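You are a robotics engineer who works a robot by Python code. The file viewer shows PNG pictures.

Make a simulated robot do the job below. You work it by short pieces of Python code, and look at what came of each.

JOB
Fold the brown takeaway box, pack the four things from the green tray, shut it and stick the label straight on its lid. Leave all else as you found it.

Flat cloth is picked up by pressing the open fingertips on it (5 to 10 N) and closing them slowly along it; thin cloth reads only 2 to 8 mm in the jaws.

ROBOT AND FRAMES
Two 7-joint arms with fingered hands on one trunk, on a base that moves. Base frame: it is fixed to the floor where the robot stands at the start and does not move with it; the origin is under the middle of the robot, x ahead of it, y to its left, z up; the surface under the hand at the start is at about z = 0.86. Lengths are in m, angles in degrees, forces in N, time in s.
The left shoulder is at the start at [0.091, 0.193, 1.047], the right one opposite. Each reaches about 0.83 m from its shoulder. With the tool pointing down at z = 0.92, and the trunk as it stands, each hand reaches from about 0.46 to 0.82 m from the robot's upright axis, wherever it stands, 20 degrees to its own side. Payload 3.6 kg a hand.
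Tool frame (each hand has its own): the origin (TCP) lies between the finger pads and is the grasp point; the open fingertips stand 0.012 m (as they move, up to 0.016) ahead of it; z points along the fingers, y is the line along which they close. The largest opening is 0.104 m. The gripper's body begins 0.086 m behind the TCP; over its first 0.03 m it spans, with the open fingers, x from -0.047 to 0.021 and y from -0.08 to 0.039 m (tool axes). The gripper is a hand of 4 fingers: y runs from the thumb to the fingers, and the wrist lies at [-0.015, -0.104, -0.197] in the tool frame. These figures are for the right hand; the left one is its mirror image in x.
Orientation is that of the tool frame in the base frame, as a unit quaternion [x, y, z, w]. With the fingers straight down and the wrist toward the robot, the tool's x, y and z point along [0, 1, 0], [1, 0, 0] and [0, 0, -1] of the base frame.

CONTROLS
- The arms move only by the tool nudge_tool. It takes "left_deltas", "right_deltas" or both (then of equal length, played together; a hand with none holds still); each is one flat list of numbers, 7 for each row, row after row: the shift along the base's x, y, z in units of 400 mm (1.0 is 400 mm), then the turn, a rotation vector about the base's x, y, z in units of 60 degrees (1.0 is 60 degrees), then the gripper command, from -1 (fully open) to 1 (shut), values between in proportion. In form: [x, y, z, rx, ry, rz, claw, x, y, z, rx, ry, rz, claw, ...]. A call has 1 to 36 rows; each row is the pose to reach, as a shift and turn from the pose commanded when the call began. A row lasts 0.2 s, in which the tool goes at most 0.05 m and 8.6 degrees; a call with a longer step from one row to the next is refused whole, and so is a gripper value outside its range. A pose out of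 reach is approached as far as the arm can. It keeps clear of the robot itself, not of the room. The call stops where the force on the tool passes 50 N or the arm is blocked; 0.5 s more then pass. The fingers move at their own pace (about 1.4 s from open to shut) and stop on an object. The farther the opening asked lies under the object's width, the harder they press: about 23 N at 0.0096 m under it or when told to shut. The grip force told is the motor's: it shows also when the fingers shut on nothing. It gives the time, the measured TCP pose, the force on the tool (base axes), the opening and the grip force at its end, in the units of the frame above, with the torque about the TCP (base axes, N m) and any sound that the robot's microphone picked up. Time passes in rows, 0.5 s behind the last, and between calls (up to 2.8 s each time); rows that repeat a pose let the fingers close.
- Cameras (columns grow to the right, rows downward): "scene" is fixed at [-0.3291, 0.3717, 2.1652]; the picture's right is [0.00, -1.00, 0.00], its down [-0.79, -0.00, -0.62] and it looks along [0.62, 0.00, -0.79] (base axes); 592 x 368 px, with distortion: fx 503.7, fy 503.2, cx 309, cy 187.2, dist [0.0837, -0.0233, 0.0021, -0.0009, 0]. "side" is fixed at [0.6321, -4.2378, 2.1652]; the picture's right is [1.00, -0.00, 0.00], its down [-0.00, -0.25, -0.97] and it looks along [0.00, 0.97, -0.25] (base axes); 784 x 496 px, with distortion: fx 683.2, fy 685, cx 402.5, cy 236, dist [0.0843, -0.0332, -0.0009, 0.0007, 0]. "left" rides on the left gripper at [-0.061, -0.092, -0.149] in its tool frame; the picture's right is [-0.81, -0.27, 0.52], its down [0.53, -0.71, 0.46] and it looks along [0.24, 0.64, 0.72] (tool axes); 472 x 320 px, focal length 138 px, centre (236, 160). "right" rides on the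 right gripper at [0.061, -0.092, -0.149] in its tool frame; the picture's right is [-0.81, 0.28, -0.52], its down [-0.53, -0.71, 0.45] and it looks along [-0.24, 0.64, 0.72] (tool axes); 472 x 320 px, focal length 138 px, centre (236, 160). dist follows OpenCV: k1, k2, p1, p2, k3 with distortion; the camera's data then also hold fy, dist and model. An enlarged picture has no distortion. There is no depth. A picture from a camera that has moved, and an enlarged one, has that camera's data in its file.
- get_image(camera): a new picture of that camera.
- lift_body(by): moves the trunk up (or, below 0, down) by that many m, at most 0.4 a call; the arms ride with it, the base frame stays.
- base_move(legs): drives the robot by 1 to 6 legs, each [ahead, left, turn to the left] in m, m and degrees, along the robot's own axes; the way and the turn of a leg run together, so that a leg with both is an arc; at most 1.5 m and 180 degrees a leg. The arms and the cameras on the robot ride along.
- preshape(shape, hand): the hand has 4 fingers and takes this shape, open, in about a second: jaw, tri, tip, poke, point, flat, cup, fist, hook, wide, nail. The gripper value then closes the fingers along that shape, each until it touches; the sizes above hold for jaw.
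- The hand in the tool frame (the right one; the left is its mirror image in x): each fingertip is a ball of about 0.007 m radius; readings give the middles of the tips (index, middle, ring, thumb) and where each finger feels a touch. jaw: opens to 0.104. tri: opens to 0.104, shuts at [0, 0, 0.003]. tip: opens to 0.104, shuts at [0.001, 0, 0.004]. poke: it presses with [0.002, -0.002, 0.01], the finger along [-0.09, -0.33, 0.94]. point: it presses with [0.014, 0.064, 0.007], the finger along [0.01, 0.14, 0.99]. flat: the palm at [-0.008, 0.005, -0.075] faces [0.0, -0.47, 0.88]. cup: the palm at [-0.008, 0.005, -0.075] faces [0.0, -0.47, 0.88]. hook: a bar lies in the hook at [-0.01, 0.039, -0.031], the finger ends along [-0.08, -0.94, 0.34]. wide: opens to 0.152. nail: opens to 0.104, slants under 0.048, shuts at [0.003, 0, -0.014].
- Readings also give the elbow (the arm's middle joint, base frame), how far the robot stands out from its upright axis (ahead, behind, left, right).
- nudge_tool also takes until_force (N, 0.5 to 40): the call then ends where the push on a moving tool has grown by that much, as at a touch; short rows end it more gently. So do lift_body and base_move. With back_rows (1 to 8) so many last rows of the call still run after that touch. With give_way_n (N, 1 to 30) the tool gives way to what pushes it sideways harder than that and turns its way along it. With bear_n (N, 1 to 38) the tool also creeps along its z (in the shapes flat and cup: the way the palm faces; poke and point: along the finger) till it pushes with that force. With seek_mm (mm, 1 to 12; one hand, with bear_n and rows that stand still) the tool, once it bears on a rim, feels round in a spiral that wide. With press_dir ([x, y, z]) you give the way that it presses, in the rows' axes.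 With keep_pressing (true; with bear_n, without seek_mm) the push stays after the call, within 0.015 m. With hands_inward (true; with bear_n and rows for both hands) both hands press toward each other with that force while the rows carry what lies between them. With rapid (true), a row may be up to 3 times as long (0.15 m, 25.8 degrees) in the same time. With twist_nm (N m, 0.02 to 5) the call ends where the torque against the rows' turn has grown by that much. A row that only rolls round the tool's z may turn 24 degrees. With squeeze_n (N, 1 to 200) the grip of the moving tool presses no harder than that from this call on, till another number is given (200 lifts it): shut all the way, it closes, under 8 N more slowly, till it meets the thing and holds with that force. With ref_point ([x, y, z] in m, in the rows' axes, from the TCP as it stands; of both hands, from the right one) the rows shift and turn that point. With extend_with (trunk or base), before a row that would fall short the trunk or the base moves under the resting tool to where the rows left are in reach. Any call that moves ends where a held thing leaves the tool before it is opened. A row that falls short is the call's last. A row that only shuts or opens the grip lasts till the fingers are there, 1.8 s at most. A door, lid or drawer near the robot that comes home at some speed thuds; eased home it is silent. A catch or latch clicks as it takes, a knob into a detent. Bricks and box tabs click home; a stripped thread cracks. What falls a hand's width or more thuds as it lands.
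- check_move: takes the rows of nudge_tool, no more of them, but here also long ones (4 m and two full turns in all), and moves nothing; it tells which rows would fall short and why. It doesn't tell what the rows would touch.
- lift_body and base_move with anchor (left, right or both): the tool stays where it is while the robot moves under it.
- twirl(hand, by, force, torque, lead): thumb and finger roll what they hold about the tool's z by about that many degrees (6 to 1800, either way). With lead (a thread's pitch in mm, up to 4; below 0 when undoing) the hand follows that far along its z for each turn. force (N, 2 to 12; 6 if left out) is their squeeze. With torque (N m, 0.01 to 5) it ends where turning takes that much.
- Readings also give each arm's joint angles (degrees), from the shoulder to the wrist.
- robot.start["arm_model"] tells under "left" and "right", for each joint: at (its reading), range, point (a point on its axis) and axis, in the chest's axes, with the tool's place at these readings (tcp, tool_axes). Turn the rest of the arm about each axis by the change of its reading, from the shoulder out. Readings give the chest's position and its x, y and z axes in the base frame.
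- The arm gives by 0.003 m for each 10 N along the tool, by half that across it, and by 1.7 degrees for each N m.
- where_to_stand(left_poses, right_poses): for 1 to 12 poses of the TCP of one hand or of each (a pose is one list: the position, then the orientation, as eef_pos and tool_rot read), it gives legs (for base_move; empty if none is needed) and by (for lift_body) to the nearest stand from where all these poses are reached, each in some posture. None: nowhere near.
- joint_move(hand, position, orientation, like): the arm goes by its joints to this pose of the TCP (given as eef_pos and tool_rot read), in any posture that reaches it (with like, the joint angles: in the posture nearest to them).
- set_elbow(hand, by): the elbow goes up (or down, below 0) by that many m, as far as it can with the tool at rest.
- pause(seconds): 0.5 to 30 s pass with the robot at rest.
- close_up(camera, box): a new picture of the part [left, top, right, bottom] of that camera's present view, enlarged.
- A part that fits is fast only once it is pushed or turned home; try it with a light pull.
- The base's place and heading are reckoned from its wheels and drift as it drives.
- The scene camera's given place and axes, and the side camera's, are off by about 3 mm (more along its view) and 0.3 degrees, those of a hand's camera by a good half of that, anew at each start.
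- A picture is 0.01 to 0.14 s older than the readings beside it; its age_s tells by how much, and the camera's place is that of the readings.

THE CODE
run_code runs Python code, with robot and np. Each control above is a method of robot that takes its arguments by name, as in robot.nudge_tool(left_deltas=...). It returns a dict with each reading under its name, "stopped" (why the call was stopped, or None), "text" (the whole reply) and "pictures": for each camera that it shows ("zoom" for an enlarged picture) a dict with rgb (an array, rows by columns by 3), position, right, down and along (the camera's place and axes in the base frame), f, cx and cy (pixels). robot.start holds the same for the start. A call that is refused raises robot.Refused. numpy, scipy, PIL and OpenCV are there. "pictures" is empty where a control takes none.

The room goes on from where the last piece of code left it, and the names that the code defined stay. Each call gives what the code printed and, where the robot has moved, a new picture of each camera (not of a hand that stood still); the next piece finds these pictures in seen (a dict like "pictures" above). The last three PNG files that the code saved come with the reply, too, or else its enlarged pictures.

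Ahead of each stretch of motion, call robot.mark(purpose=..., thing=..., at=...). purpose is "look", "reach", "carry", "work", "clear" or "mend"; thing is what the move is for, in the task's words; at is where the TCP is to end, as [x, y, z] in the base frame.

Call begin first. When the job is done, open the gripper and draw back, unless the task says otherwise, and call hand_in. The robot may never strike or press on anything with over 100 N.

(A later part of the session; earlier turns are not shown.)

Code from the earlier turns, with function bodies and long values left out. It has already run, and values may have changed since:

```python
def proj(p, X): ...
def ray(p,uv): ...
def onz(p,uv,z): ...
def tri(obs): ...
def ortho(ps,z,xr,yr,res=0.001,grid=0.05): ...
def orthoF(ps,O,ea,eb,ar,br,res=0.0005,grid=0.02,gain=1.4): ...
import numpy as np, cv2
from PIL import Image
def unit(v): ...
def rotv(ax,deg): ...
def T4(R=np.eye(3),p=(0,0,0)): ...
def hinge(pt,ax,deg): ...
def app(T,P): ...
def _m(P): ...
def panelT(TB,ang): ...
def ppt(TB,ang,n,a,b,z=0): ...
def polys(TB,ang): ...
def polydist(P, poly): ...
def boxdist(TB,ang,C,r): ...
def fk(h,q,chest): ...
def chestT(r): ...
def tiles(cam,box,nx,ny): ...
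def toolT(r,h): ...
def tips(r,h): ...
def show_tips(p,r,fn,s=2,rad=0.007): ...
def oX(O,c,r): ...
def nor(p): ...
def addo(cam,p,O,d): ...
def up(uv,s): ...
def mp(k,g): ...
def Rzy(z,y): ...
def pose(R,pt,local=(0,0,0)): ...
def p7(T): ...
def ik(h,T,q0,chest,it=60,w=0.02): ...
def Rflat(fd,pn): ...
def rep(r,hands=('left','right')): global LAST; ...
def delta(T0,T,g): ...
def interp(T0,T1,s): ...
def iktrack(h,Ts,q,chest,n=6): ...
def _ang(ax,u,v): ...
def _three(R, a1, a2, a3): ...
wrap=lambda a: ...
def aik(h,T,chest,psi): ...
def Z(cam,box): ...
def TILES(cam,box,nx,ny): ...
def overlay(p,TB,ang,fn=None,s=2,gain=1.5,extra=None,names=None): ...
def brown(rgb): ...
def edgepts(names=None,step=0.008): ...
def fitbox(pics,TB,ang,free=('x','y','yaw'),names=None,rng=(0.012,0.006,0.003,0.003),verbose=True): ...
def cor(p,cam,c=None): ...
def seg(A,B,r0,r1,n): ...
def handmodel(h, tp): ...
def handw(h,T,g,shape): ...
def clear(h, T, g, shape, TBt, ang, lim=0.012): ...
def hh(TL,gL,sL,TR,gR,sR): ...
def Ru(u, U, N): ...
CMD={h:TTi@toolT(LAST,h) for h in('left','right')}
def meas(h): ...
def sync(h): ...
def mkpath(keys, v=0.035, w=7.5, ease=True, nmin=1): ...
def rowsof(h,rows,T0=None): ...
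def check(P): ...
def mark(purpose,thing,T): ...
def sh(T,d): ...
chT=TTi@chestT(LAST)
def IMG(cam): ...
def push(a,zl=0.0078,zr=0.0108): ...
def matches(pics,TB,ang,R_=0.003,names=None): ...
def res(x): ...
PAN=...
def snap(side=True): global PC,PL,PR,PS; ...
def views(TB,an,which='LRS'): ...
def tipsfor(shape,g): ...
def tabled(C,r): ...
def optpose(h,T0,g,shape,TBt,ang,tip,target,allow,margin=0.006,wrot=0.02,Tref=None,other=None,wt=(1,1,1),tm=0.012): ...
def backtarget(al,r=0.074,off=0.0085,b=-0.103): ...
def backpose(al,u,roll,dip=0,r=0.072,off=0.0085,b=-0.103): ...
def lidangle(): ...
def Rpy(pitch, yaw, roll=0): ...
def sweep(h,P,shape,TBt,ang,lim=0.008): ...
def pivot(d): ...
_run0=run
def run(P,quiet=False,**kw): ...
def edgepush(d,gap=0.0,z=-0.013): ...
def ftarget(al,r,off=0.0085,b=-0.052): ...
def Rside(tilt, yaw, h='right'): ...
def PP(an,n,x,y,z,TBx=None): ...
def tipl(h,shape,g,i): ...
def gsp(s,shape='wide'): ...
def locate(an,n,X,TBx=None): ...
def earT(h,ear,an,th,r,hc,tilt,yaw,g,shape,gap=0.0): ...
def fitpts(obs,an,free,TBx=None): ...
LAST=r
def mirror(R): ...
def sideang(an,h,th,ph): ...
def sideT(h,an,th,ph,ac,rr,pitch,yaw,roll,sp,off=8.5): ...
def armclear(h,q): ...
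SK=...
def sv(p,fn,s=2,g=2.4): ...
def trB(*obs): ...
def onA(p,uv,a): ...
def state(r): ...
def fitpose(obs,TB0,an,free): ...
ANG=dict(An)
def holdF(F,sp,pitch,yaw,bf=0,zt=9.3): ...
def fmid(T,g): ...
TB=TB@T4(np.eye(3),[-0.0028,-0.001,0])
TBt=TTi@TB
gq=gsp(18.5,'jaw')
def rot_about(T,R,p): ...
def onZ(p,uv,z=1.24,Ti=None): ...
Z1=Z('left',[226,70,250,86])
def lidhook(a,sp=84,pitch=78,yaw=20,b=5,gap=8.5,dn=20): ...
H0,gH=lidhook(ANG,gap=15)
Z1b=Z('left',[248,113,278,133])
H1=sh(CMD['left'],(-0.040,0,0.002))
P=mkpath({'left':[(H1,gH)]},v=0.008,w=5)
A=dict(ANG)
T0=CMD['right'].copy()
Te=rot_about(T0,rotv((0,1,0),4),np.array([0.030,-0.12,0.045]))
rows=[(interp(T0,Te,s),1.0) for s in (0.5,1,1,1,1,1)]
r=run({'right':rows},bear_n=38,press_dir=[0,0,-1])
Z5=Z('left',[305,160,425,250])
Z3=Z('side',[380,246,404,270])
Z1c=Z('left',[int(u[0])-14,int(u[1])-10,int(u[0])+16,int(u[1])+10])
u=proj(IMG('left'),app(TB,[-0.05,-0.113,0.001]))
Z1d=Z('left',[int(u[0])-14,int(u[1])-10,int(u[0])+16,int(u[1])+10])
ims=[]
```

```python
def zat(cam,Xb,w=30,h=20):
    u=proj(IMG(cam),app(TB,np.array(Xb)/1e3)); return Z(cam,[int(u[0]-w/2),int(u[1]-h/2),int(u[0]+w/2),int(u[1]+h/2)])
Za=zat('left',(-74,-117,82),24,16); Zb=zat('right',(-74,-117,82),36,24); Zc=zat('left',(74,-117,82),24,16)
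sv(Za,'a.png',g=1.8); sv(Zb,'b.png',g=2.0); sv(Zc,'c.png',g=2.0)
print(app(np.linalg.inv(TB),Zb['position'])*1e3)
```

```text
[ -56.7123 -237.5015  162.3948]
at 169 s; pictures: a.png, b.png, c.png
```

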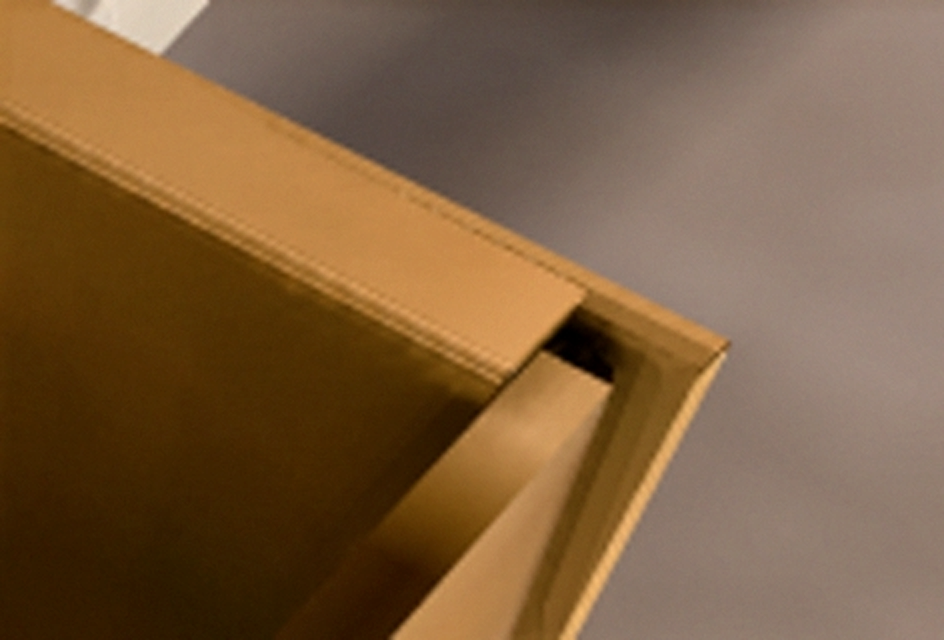

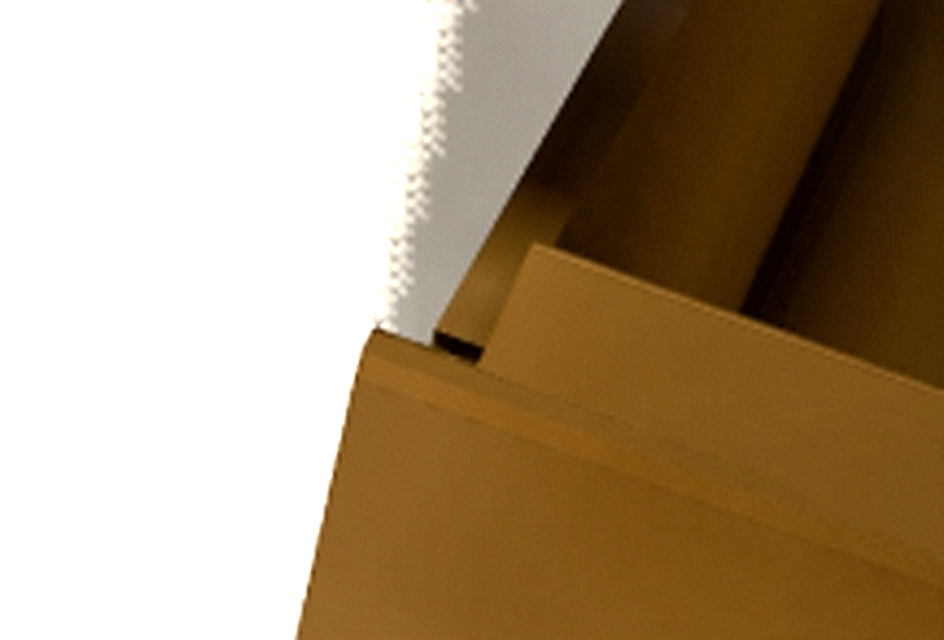

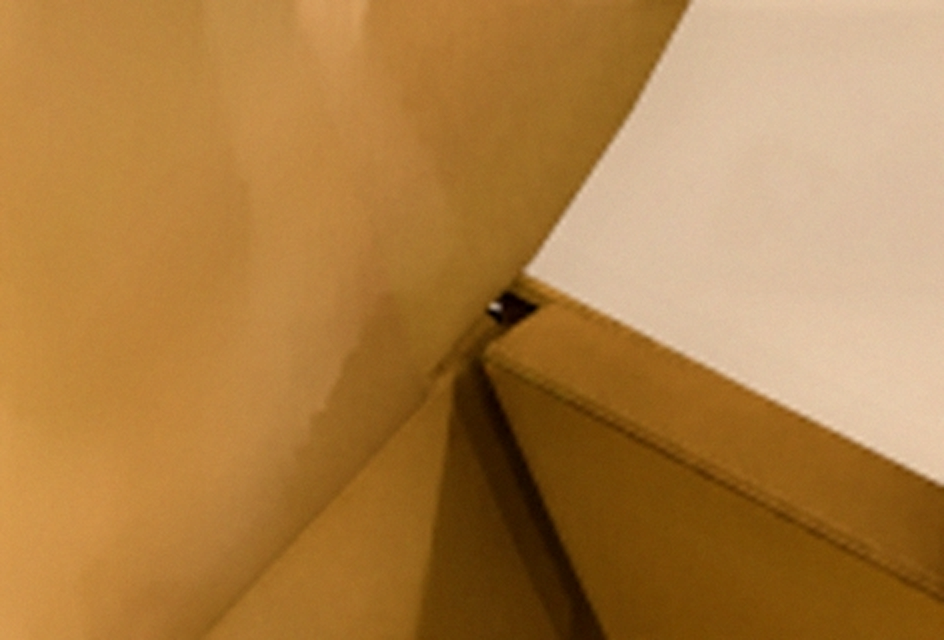

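```python
T0=CMD['right'].copy(); p0=T0[:3,3]+[0,0,0.014]
Te=rot_about(sh(T0,(0.001,-0.0005,0.014)),rotv((1,0,0),-7.5),p0)
Tu=sh(T0,(0.001,0,0.011))
mark('work','press the top of the right side wall down until its tabs click',Te)
r=run({'right':[(Tu,1.0),(interp(Tu,Te,0.6),1.0),(Te,1.0)]}); state(r); CMD['right']=meas('right')
T0=CMD['right'].copy(); Te=rot_about(T0,rotv((0,1,0),4),np.array([0.030,-0.12,0.045]))
r=run({'right':[(interp(T0,Te,s),1.0) for s in (0.5,1,1,1,1,1)]},bear_n=38,press_dir=[0,0,-1]); state(r)
print(np.degrees(np.arcsin(meas('right')[:3,2])).round(1))
Z1c=zat('left',(50,-113,1)); sv(Z1c,'a.png',g=4.5); Z3=Z('side',[380,246,404,270]); sv(Z3,'b.png',g=1.8,s=1.5); Z1d=zat('left',(-50,-113,1)); sv(Z1d,'c.png',g=2.5)
```

```text
t 169.9 stopped: None
right T-pos [   2.4 -121.6   21.2] F [1.6 1.8 6.8] w 0.006 gf 9.2 q [51.2, 39.8, -30.3, 108.3, 91.0, -93.5, -36.5] elb [-158. -382.  127.]
  | right_touch: [[0.0053, 0.0065, 0.0036], [-0.0107, 0.0064, 0.0038], [-0.0277, 0.0067, 0.0004], [-0.0009, -0.003, 0.0033]]
  | right joints allow a turn about the tool's z of: [180.0, -150.0]
  err right [ -0.9   1.4 -11.4] [-0.5  3.1 -0.7]
tips(box) [[-47.6, -108.2, 19.4], [-31.5, -108.2, 13.2], [-13.5, -108.4, 9.8], [-40.9, -128.4, 16.4]] torque [0.07, -0.13, 0.1]
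t 171.5 stopped: None
right T-pos [   3.6 -122.5   19.3] F [-2.2  0.8 38.2] w 0.0053 gf 9.0 q [52.4, 38.7, -31.3, 105.5, 91.7, -94.8, -37.2] elb [-151. -379.  129.]
  | left_mean force: [0.21, 0.03, 0.01]
  | right_mean force: [-1.61, 0.77, 35.12]
  | right_touch: [[0.0059, 0.0048, 0.0043], [-0.0116, 0.0048, 0.0033], [-0.0304, 0.0076, 0.0049], [0.0003, -0.0047, 0.0036]]
  | right joints allow a turn about the tool's z of: [190.0, -140.0]
  err right [ 2.8 -0.8 -3.9] [ 0.3 -2.4  0.7]
tips(box) [[-46.2, -109.9, 17.1], [-29.9, -110.3, 11.5], [-13.4, -111.2, 8.6], [-41.5, -130.7, 15.3]] torque [0.28, -1.44, 0.28]
[-22.9   2.5 -66.9]
at 172 s; pictures: scene, right, side, a.png, b.png, c.png
```

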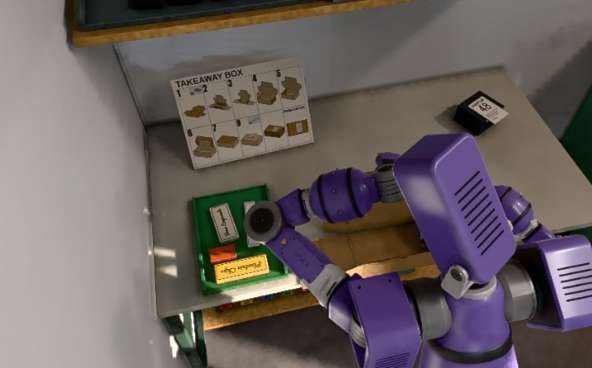

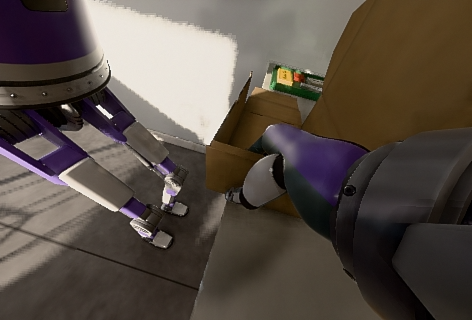

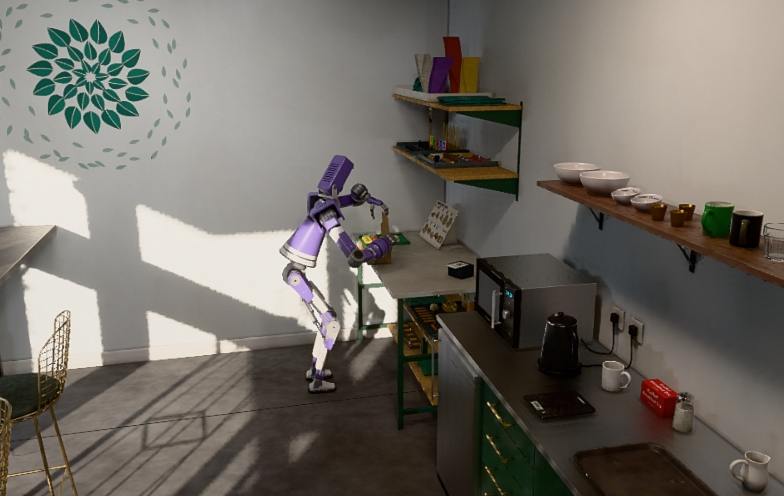

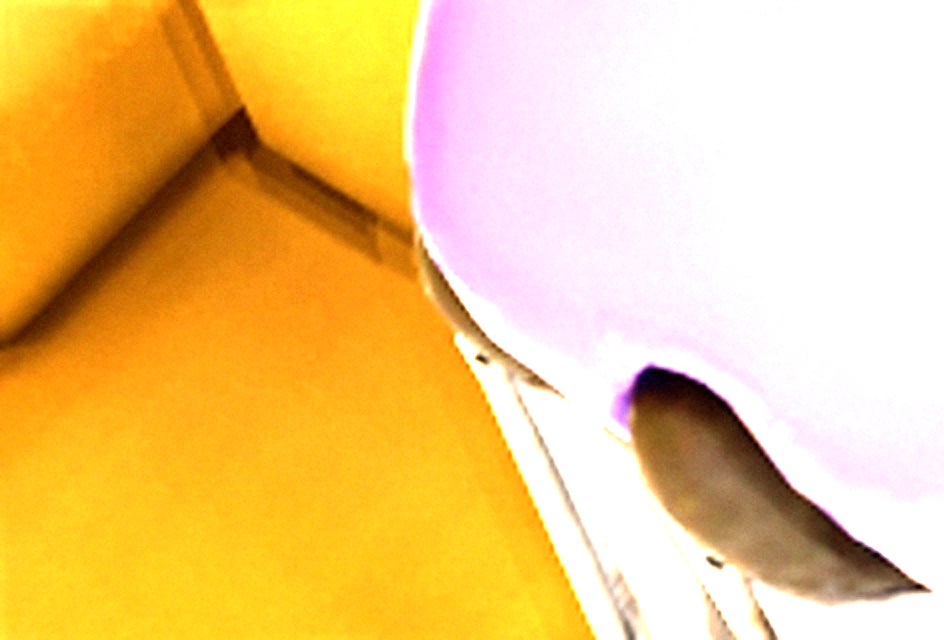

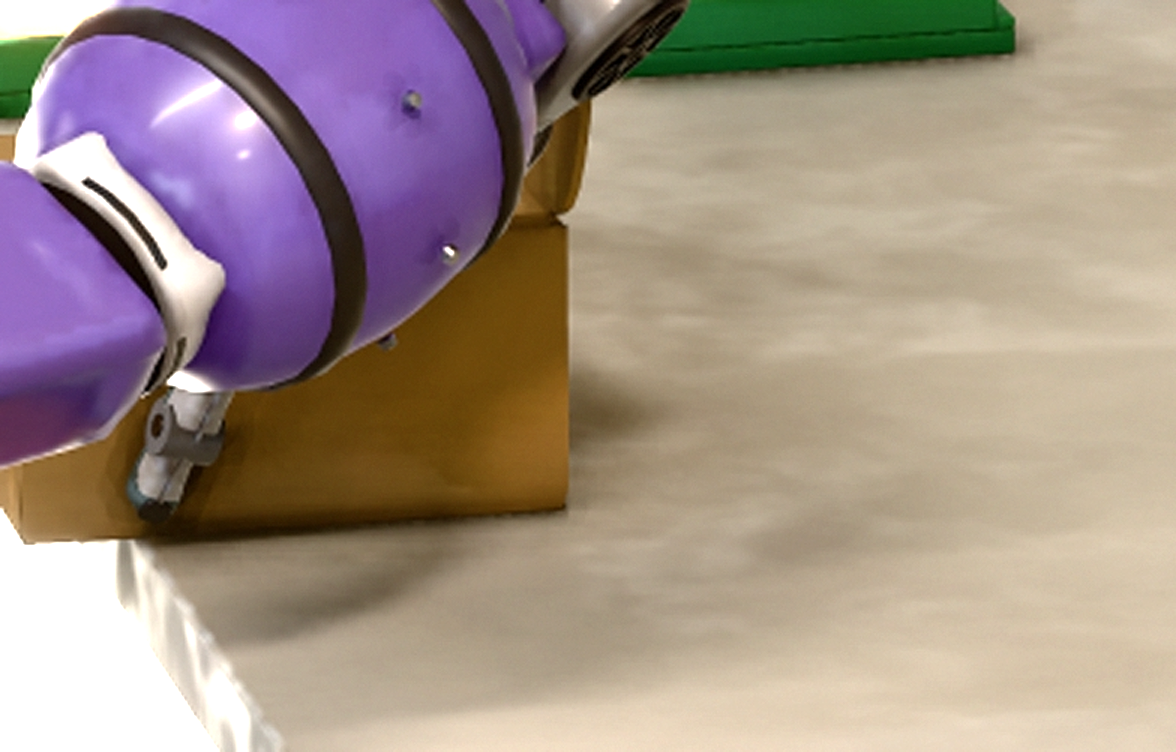

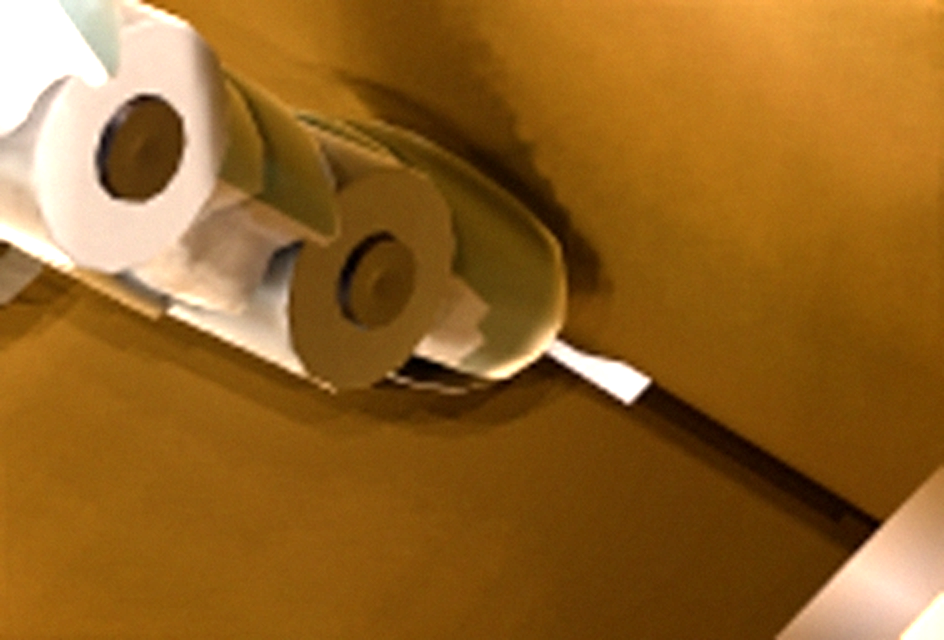

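```python
T0=CMD['right'].copy()
for d in (0,4,7):
    Te=rot_about(T0,rotv((0,1,0),d),np.array([0.060,-0.118,0.08])); print(d,(Te[:3,3]*1e3).round(),' '.join(x for x in clear('right',Te,gq,'jaw',TBt,ANG,0.03).split() if x.startswith('l')))
for pitch,yaw,roll in [(70,70,0),(60,70,0),(75,60,0),(80,75,0),(70,90,0)]:
    g=0.2; R=mirror(Rpy(pitch,yaw,roll)); T=pose(R,app(TBt,[-0.048,-0.114,0.092]),tipl('left','jaw',g,1))
    qq,e,pts=iktrack('left',[T],np.array(LAST['left_joint angles']),chT)[0]
    print(pitch,yaw,(T[:3,3]*1e3).round(),clear('left',T,g,'jaw',TBt,ANG),hh(T,g,'jaw',T0,gq,'jaw'),qq.round(),round(e*1e3,1))
```

```text
0 [   4. -122.   19.] lR:wrist+7 lR:cuff+12 lR:palm+29
4 [  -0. -122.   23.] lR:wrist+4 lR:cuff+7 lR:palm+27
7 [  -3. -122.   27.] lR:wrist+2 lR:cuff+4 lR:palm+25
70 70 [-25. -93.  90.] F:tht-8 iR:tip1-1 sR:tip1-1 sR:tip0+1 F:thm+2 iR:tip0+2 oR:tip0+2 oR:tip1+3 iR:tip2+5 sR:tip2+5 FR:tip0+6 FR:tip1+7 F:tip0+9 oR:tip2+11 -1(mid,palm) [ 82.  37. -82. 139.  33. -51.  36.] 0.0
60 70 [-25. -94.  85.] F:thm-8 F:tht-8 iR:tip1-1 sR:tip1-1 sR:tip0+1 iR:tip0+2 oR:tip0+2 oR:tip1+3 iR:tip2+5 sR:tip2+5 FR:tip0+6 FR:tip1+7 F:tip0+9 oR:tip2+11 -1(tip2,palm) [ 75.  42. -83. 139.  20. -38.  39.] 0.0
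75 60 [-29. -96.  93.] iR:tip1-1 sR:tip1-1 F:tht+0 oR:tip0+2 sR:tip0+2 oR:tip1+3 iR:tip0+4 iR:tip2+6 sR:tip2+6 FR:tip0+7 FR:tip1+7 F:tip0+10 F:thm+11 -1(tip2,palm) [ 86.  30. -85. 141.  27. -68.  51.] 0.0
80 75 [-23. -91.  95.] F:tht-3 iR:tip1-1 sR:tip1-1 iR:tip0+1 sR:tip0+1 oR:tip0+2 oR:tip1+3 iR:tip2+4 sR:tip2+4 FR:tip0+6 FR:tip1+7 F:tip0+9 oR:tip2+9 -3(mid,palm) [ 88.  32. -79. 134.  51. -60.  27.] 0.1
70 90 [-16. -87.  90.] iR:tip1-1 sR:tip1-1 iR:tip0+0 sR:tip0+0 iR:tip2+3 oR:tip1+3 sR:tip2+3 oR:tip0+4 FR:tip0+7 FR:tip1+7 oR:tip2+7 F:tip0+8 F:tht+9 F:thm+11 -2(mid,palm) [ 85.  39. -79. 127.  73. -40.  -7.] 0.1
at 172 s; pictures: none, as the robot has not moved
```

```python
import inspect
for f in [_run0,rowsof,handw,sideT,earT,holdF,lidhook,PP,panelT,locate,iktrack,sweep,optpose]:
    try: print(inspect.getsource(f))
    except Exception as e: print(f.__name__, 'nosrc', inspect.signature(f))
print(ANG); print(SK); print(LAST['text'])
snap(); views(TB,ANG,'LRS')
```

```text
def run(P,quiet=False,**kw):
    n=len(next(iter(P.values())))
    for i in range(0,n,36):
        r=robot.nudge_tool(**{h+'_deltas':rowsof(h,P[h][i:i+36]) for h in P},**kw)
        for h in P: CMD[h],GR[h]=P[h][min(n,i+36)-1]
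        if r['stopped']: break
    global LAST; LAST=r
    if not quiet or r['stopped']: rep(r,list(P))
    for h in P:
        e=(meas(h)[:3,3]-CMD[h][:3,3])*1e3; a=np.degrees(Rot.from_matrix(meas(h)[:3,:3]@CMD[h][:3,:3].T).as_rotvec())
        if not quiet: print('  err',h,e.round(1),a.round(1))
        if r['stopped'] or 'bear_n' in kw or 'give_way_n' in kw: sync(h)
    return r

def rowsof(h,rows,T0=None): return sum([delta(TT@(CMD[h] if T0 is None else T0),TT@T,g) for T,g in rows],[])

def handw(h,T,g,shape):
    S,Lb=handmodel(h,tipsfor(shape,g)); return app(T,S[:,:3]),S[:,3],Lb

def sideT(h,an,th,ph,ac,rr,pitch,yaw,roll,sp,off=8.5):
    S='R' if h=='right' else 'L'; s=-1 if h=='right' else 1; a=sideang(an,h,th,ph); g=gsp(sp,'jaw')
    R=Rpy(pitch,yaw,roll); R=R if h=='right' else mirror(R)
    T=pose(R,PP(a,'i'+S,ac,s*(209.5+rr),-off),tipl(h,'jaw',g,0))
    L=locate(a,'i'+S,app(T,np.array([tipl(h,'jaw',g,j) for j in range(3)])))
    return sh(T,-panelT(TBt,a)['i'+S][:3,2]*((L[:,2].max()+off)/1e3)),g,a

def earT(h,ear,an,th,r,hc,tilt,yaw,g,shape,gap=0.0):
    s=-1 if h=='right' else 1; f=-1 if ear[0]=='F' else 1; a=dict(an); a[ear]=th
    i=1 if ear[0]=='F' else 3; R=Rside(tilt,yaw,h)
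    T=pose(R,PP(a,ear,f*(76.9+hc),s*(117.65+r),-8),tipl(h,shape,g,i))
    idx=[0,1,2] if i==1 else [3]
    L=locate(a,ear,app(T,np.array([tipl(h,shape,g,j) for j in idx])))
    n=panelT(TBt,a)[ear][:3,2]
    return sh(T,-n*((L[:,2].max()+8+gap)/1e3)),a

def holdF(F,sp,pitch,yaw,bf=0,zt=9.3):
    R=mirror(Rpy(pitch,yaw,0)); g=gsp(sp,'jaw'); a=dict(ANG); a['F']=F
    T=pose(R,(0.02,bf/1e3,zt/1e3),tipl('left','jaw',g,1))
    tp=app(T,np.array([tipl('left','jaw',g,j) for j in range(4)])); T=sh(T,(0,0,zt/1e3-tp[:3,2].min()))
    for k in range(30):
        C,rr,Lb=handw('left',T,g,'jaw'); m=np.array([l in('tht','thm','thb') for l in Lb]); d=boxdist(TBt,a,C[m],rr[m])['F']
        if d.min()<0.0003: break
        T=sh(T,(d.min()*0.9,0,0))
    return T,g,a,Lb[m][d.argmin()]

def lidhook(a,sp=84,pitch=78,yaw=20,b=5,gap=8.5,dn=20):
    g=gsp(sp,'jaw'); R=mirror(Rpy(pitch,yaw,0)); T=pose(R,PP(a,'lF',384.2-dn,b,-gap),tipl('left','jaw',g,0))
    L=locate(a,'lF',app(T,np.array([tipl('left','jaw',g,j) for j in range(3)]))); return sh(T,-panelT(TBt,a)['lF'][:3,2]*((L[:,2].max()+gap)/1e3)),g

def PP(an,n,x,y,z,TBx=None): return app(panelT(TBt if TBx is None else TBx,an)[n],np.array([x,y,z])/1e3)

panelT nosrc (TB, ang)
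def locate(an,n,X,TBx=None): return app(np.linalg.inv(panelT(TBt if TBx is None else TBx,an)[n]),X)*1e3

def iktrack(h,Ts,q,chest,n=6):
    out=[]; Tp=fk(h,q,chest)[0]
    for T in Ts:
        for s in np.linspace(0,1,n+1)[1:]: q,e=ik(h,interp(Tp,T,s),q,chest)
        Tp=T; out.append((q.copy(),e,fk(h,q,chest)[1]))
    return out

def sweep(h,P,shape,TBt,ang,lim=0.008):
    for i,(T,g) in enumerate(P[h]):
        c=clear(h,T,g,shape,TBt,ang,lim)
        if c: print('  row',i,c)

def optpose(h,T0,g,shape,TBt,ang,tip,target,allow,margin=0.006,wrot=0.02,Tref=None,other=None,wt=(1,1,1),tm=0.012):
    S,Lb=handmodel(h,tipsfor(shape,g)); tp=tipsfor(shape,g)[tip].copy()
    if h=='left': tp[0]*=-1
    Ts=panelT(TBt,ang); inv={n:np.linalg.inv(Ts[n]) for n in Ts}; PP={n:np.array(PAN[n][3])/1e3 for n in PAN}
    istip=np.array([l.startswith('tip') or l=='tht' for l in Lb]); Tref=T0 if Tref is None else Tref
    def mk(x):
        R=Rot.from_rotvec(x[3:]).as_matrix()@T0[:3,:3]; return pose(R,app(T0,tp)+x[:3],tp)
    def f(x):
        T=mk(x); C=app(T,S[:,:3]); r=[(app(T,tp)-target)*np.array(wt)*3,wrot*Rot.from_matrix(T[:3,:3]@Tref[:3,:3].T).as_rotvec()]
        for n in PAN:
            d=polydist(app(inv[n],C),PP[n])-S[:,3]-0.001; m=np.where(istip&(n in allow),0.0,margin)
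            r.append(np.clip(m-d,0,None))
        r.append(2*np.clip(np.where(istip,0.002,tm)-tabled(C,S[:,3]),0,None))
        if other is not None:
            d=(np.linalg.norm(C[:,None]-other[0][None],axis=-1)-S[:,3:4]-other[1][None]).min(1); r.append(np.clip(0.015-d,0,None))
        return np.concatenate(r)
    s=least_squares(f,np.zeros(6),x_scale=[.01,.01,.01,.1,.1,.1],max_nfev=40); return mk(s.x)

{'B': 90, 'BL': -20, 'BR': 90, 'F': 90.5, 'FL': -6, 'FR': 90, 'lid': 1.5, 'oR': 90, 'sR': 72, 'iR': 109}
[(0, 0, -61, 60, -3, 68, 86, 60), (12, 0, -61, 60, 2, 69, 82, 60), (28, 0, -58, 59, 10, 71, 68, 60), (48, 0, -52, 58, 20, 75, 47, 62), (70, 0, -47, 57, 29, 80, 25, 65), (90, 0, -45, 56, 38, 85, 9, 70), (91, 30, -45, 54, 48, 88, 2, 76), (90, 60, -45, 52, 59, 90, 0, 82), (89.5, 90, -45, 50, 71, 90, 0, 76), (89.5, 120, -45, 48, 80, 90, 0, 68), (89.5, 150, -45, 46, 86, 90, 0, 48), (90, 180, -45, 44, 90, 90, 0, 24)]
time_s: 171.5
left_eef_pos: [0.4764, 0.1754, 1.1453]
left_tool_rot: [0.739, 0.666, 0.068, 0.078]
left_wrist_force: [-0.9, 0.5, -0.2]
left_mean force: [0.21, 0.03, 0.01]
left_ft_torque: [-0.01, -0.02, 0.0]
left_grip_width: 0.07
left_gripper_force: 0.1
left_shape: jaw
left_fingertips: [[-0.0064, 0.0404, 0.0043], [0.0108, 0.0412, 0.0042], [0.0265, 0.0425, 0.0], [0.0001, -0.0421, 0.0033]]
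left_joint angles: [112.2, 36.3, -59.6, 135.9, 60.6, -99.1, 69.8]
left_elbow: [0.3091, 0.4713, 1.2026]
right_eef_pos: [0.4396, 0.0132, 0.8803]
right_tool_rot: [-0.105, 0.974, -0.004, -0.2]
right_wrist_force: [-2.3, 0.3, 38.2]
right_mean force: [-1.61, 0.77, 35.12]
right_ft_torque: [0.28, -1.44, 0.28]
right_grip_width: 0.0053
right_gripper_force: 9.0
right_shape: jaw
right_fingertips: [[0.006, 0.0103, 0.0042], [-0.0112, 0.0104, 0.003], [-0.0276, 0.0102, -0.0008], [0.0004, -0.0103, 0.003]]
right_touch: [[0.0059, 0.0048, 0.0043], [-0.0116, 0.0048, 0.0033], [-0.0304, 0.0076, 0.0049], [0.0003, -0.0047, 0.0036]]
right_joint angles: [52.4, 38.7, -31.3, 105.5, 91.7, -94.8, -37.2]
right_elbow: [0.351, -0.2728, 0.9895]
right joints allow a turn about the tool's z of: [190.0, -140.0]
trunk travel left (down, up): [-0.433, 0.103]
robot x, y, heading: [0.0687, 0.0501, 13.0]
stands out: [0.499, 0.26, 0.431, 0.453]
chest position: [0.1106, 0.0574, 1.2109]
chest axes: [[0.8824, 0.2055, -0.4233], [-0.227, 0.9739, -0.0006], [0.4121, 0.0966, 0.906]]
at 172 s; pictures: a.png, b.png, c.png
```

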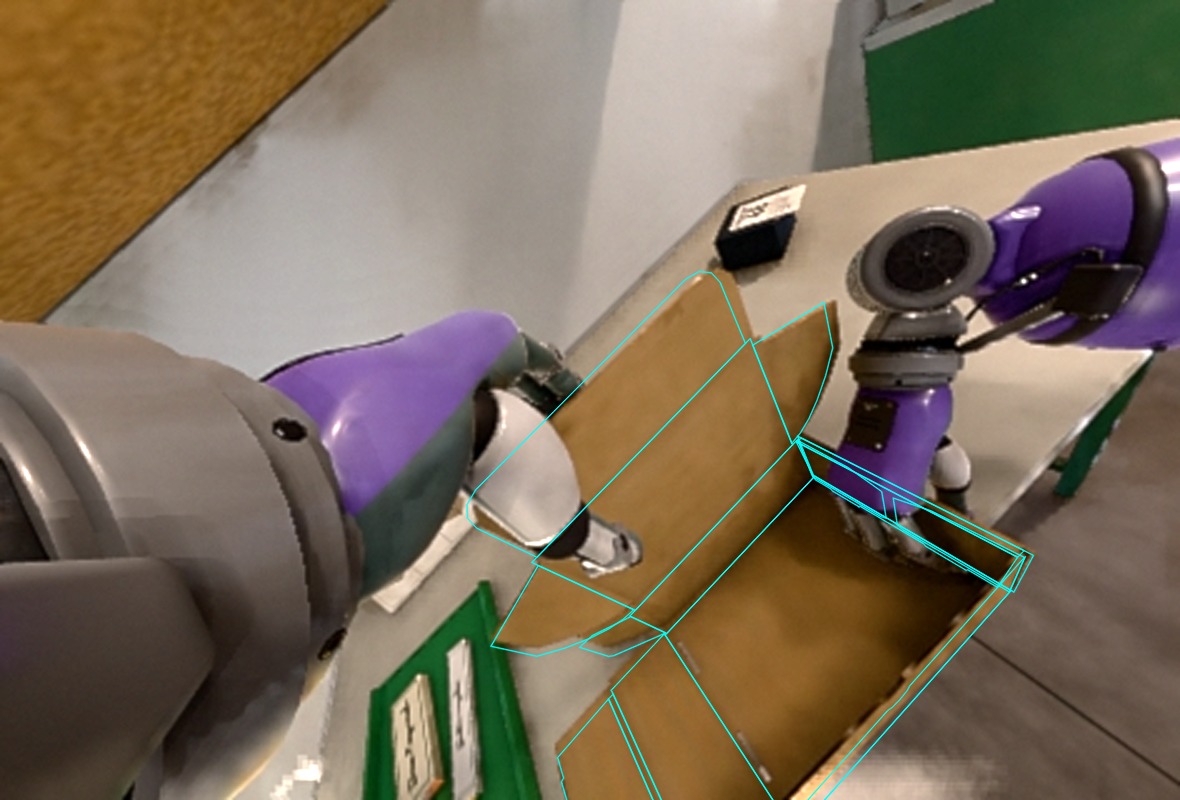

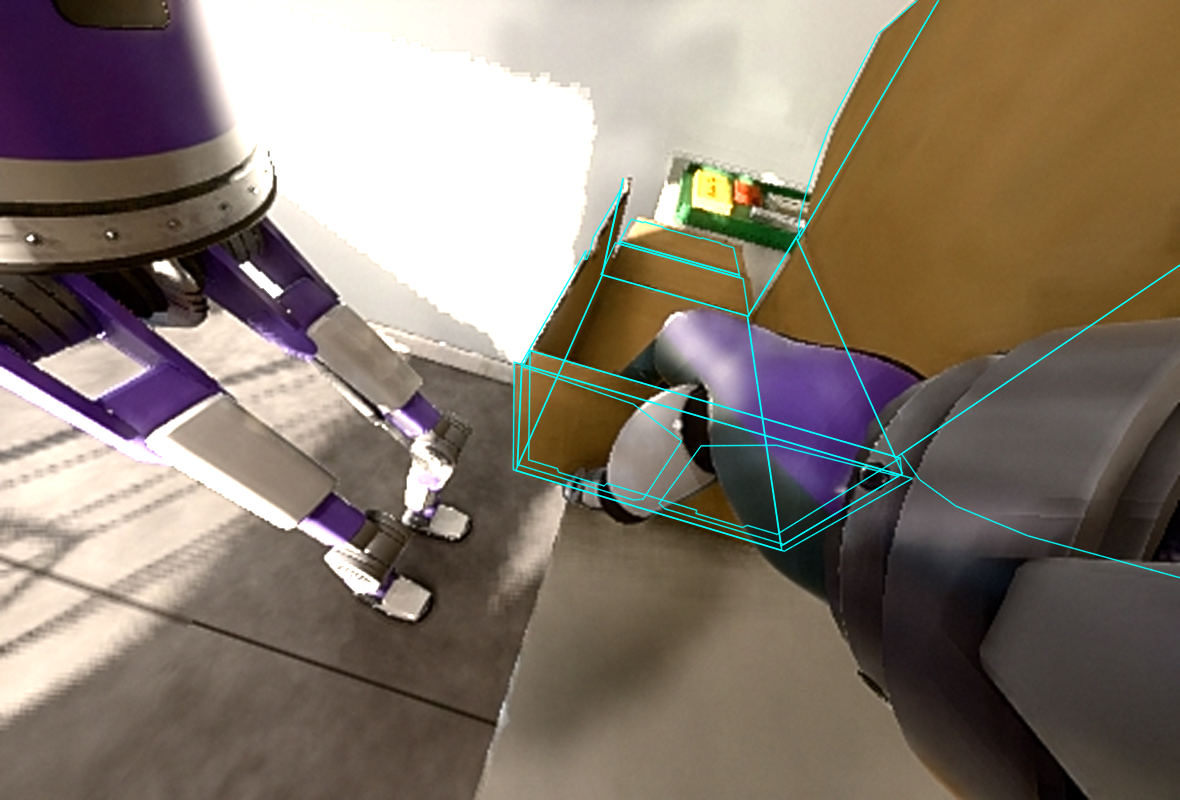

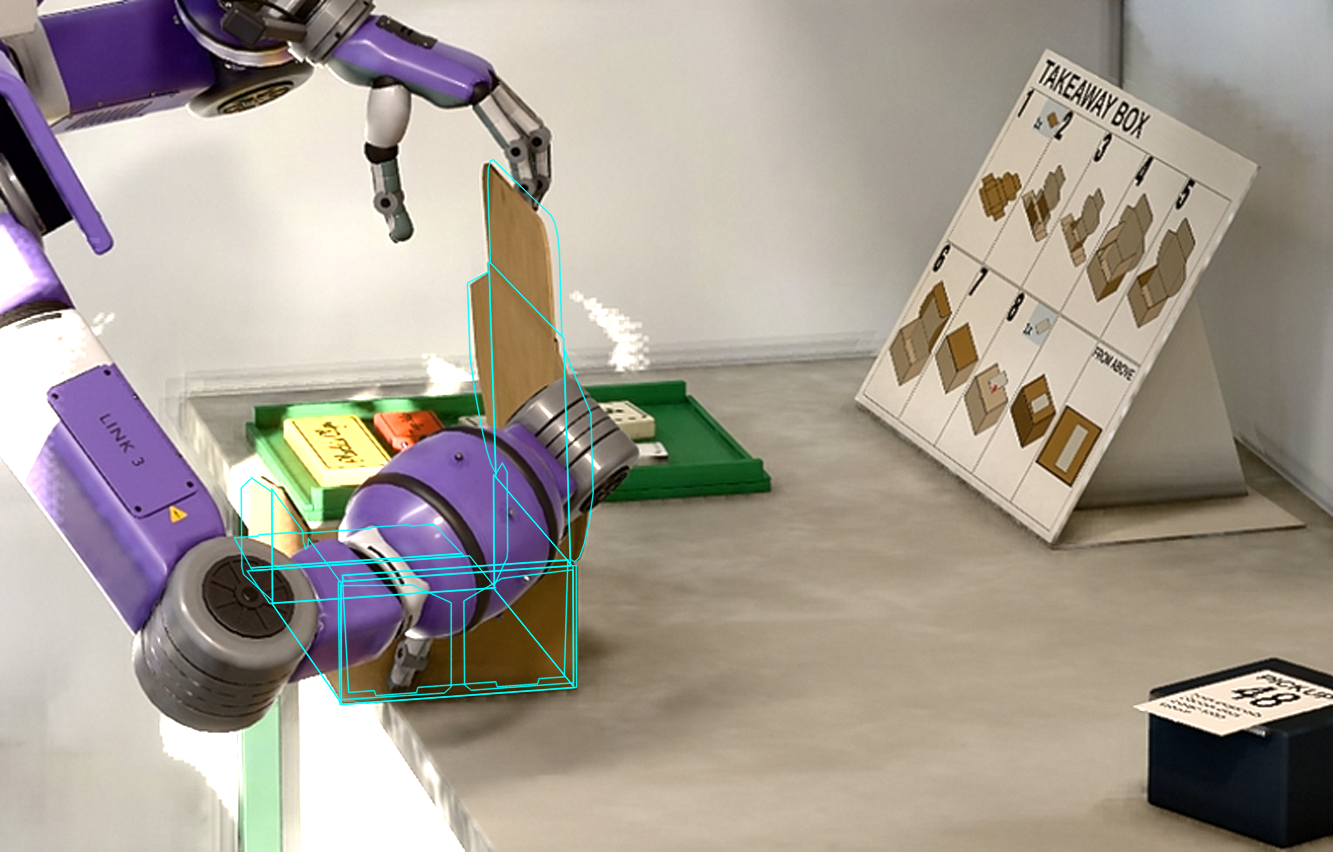

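```python
p1=zat('left',(10,-115,78),60,40); sv(p1,'a.png',2,1.8)
p2=zat('left',(0,-113,5),60,40); sv(p2,'b.png',2,2.5)
p3=zat('right',(-55,-117,80),60,40); sv(p3,'c.png',2,1.5)
print(app(meas('right'),np.array(LAST['right_fingertips']))*1e3)
for k in ['FR','oR','sR','iR']: print(k,PAN[k])
```

```text
[[  -3.1721 -111.8859   18.132 ]
 [  13.1299 -112.132    12.5219]
 [  29.6984 -112.7795    9.6058]
 [   1.7701 -132.6112   16.3439]]
FR ('F', (np.float64(0.0), np.float64(-117.6514291894689)), (-1, 0, 0), [(np.float64(-79.42712519120263), np.float64(-117.6514291894689)), (np.float64(-79.42712519120263), np.float64(-185.66090513443618)), (np.float64(-83.39848145076276), np.float64(-190.1286809264413)), (np.float64(-139.99030814949467), np.float64(-190.1286809264413)), (np.float64(-153.3936355255101), np.float64(-164.81128477174548)), (np.float64(-155.87573318773516), np.float64(-117.6514291894689))])
oR ('base', (np.float64(0.0), np.float64(-120.13352685169399)), (-1, 0, 0), [(np.float64(-78.4342861263126), np.float64(-120.13352685169399)), (np.float64(-78.4342861263126), np.float64(-202.5391692375667)), (np.float64(78.4342861263126), np.float64(-202.5391692375667)), (np.float64(78.4342861263126), np.float64(-120.13352685169399))])
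sR ('oR', (np.float64(0.0), np.float64(-202.5391692375667)), (-1, 0, 0), [(np.float64(-74.46292986675246), np.float64(-202.5391692375667)), (np.float64(-74.46292986675246), np.float64(-209.48904269179695)), (np.float64(74.46292986675246), np.float64(-209.48904269179695)), (np.float64(74.46292986675246), np.float64(-202.5391692375667))])
iR ('sR', (np.float64(0.0), np.float64(-209.48904269179695)), (-1, 0, 0), [(np.float64(-74.46292986675246), np.float64(-209.48904269179695)), (np.float64(-71.48441267208237), np.float64(-287.92332881810955)), (np.float64(-54.60614856895181), np.float64(-287.92332881810955)), (np.float64(-53.613309504061775), np.float64(-291.39826554522466)), (np.float64(-26.806654752030887), np.float64(-291.39826554522466)), (np.float64(-25.813815687140853), np.float64(-287.92332881810955)), (np.float64(25.813815687140853), np.float64(-287.92332881810955)), (np.float64(26.806654752030887), np.float64(-291.39826554522466)), (np.float64(53.613309504061775), np.float64(-291.39826554522466)), (np.float64(54.60614856895181), np.float64(-287.92332881810955)), (np.float64(71.48441267208237), np.float64(-287.92332881810955)), (np.float64(74.46292986675246), np.float64(-209.48904269179695))])
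at 172 s; pictures: a.png, b.png, c.png
```

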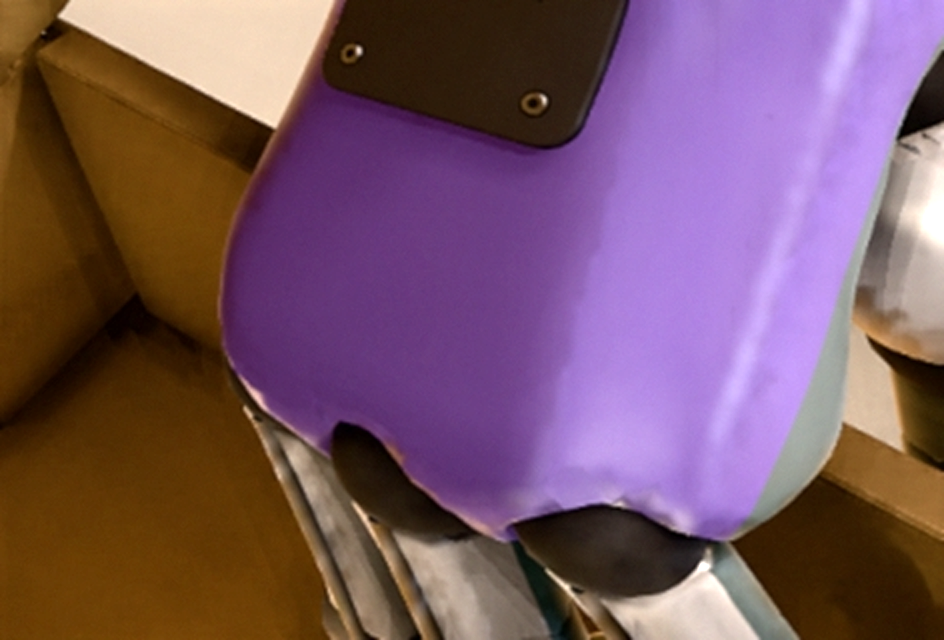

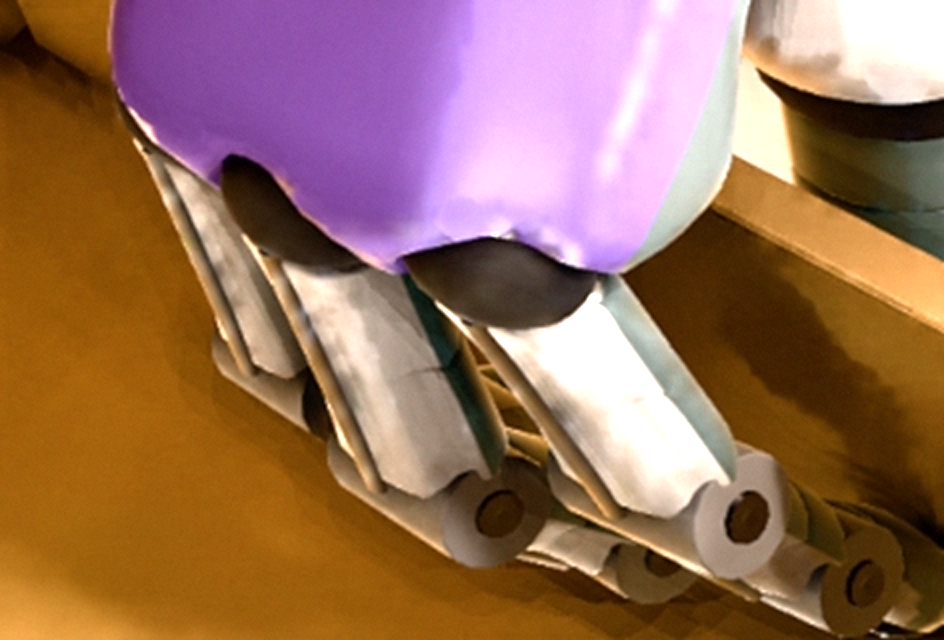

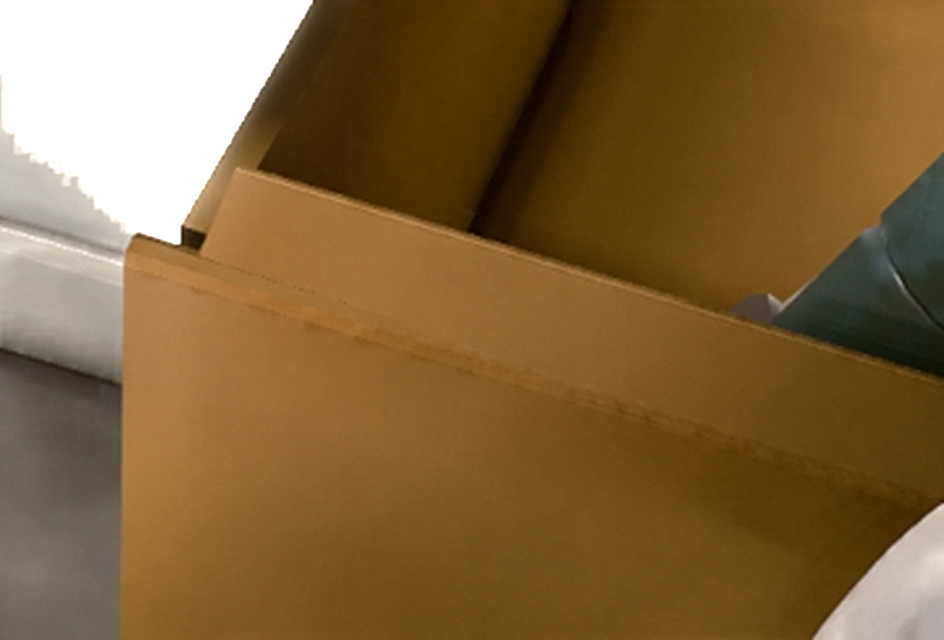

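```python
T0=CMD['right'].copy(); piv=np.array([.060,-.118,.080])
Ts=[rot_about(T0,rotv((0,1,0),a),piv) for a in (1.25,2.5,3.75,5,5,5,5,5)]
for T in (Ts[0],Ts[-1]): print((app(T,np.array(LAST['right_fingertips']))*1e3).round(1)[2], clear('right',T,0.8,'jaw',TBt,ANG,0.008))
mark('work','press the right inner wall down into its slots',Ts[-1])
r=run({'right':[(T,1.0) for T in Ts]},bear_n=38,press_dir=[0,0,-1])
print(r['right_touch'],r['right_ft_torque'],r['right_mean force'] if 'right_mean force' in r else '')
print(app(meas('right'),np.array(LAST['right_fingertips']))*1e3)
p3=zat('right',(-55,-117,80),60,40); sv(p3,'c.png',2,1.5)
```

```text
[  28.2 -112.8   10.3] iR:palm-9 sR:palm-9 oR:palm-6 iR:tip1-2 iR:tip2-2 iR:tip0-1 BR:palm+0 base:tip2+0 FR:tip1+1 FR:tip2+1 FR:tip0+2 TABLE:tip2+2 base:tip1+3 oR:tip2+3 oR:tip0+4 oR:tip1+4 iR:prox+5 oR:tht+5 sR:prox+5 lR:wrist+6 iR:mid+7 FR:tht+8
[  23.7 -112.8   12.5] iR:palm-9 sR:palm-9 oR:palm-7 iR:tip1-2 iR:tip2-2 BR:palm-1 iR:tip0-1 FR:tip1+1 FR:tip2+1 FR:tip0+2 base:tip2+2 lR:wrist+3 oR:tip2+3 TABLE:tip2+4 oR:tip0+4 oR:tip1+4 iR:prox+5 oR:tht+5 sR:prox+5 base:tip1+6 lR:cuff+6 iR:mid+7 FR:tht+8
t 173.5 stopped: None
right T-pos [   2.  -121.6   20.8] F [ 2.   3.6 37.8] w 0.0042 gf 9.2 q [53.5, 37.9, -32.0, 103.3, 93.3, -96.8, -36.1] elb [-145. -375.  129.]
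  | left_mean force: [0.28, 0.05, 0.37]
  | right_mean force: [1.49, 3.35, 37.79]
  | right_touch: [[0.006, 0.004, 0.0037], [-0.011, 0.0044, 0.0037], [-0.0297, 0.0066, 0.005], [-0.0023, -0.0056, 0.0028]]
  | right joints allow a turn about the tool's z of: [220.0, -140.0]
  | heard: click, click
  err right [ 3.4  0.8 -3.6] [-0.3 -1.7  0.3]
[[0.006, 0.004, 0.0037], [-0.011, 0.0044, 0.0037], [-0.0297, 0.0066, 0.005], [-0.0023, -0.0056, 0.0028]] [0.32, -2.55, 0.41] [1.49, 3.35, 37.79]
[[  -4.7082 -112.2227   20.0381]
 [  10.2874 -111.5332   11.7606]
 [  27.5058 -111.9045   10.7125]
 [   2.3718 -132.172    17.3868]]
at 174 s; pictures: scene, right, side, c.png
```

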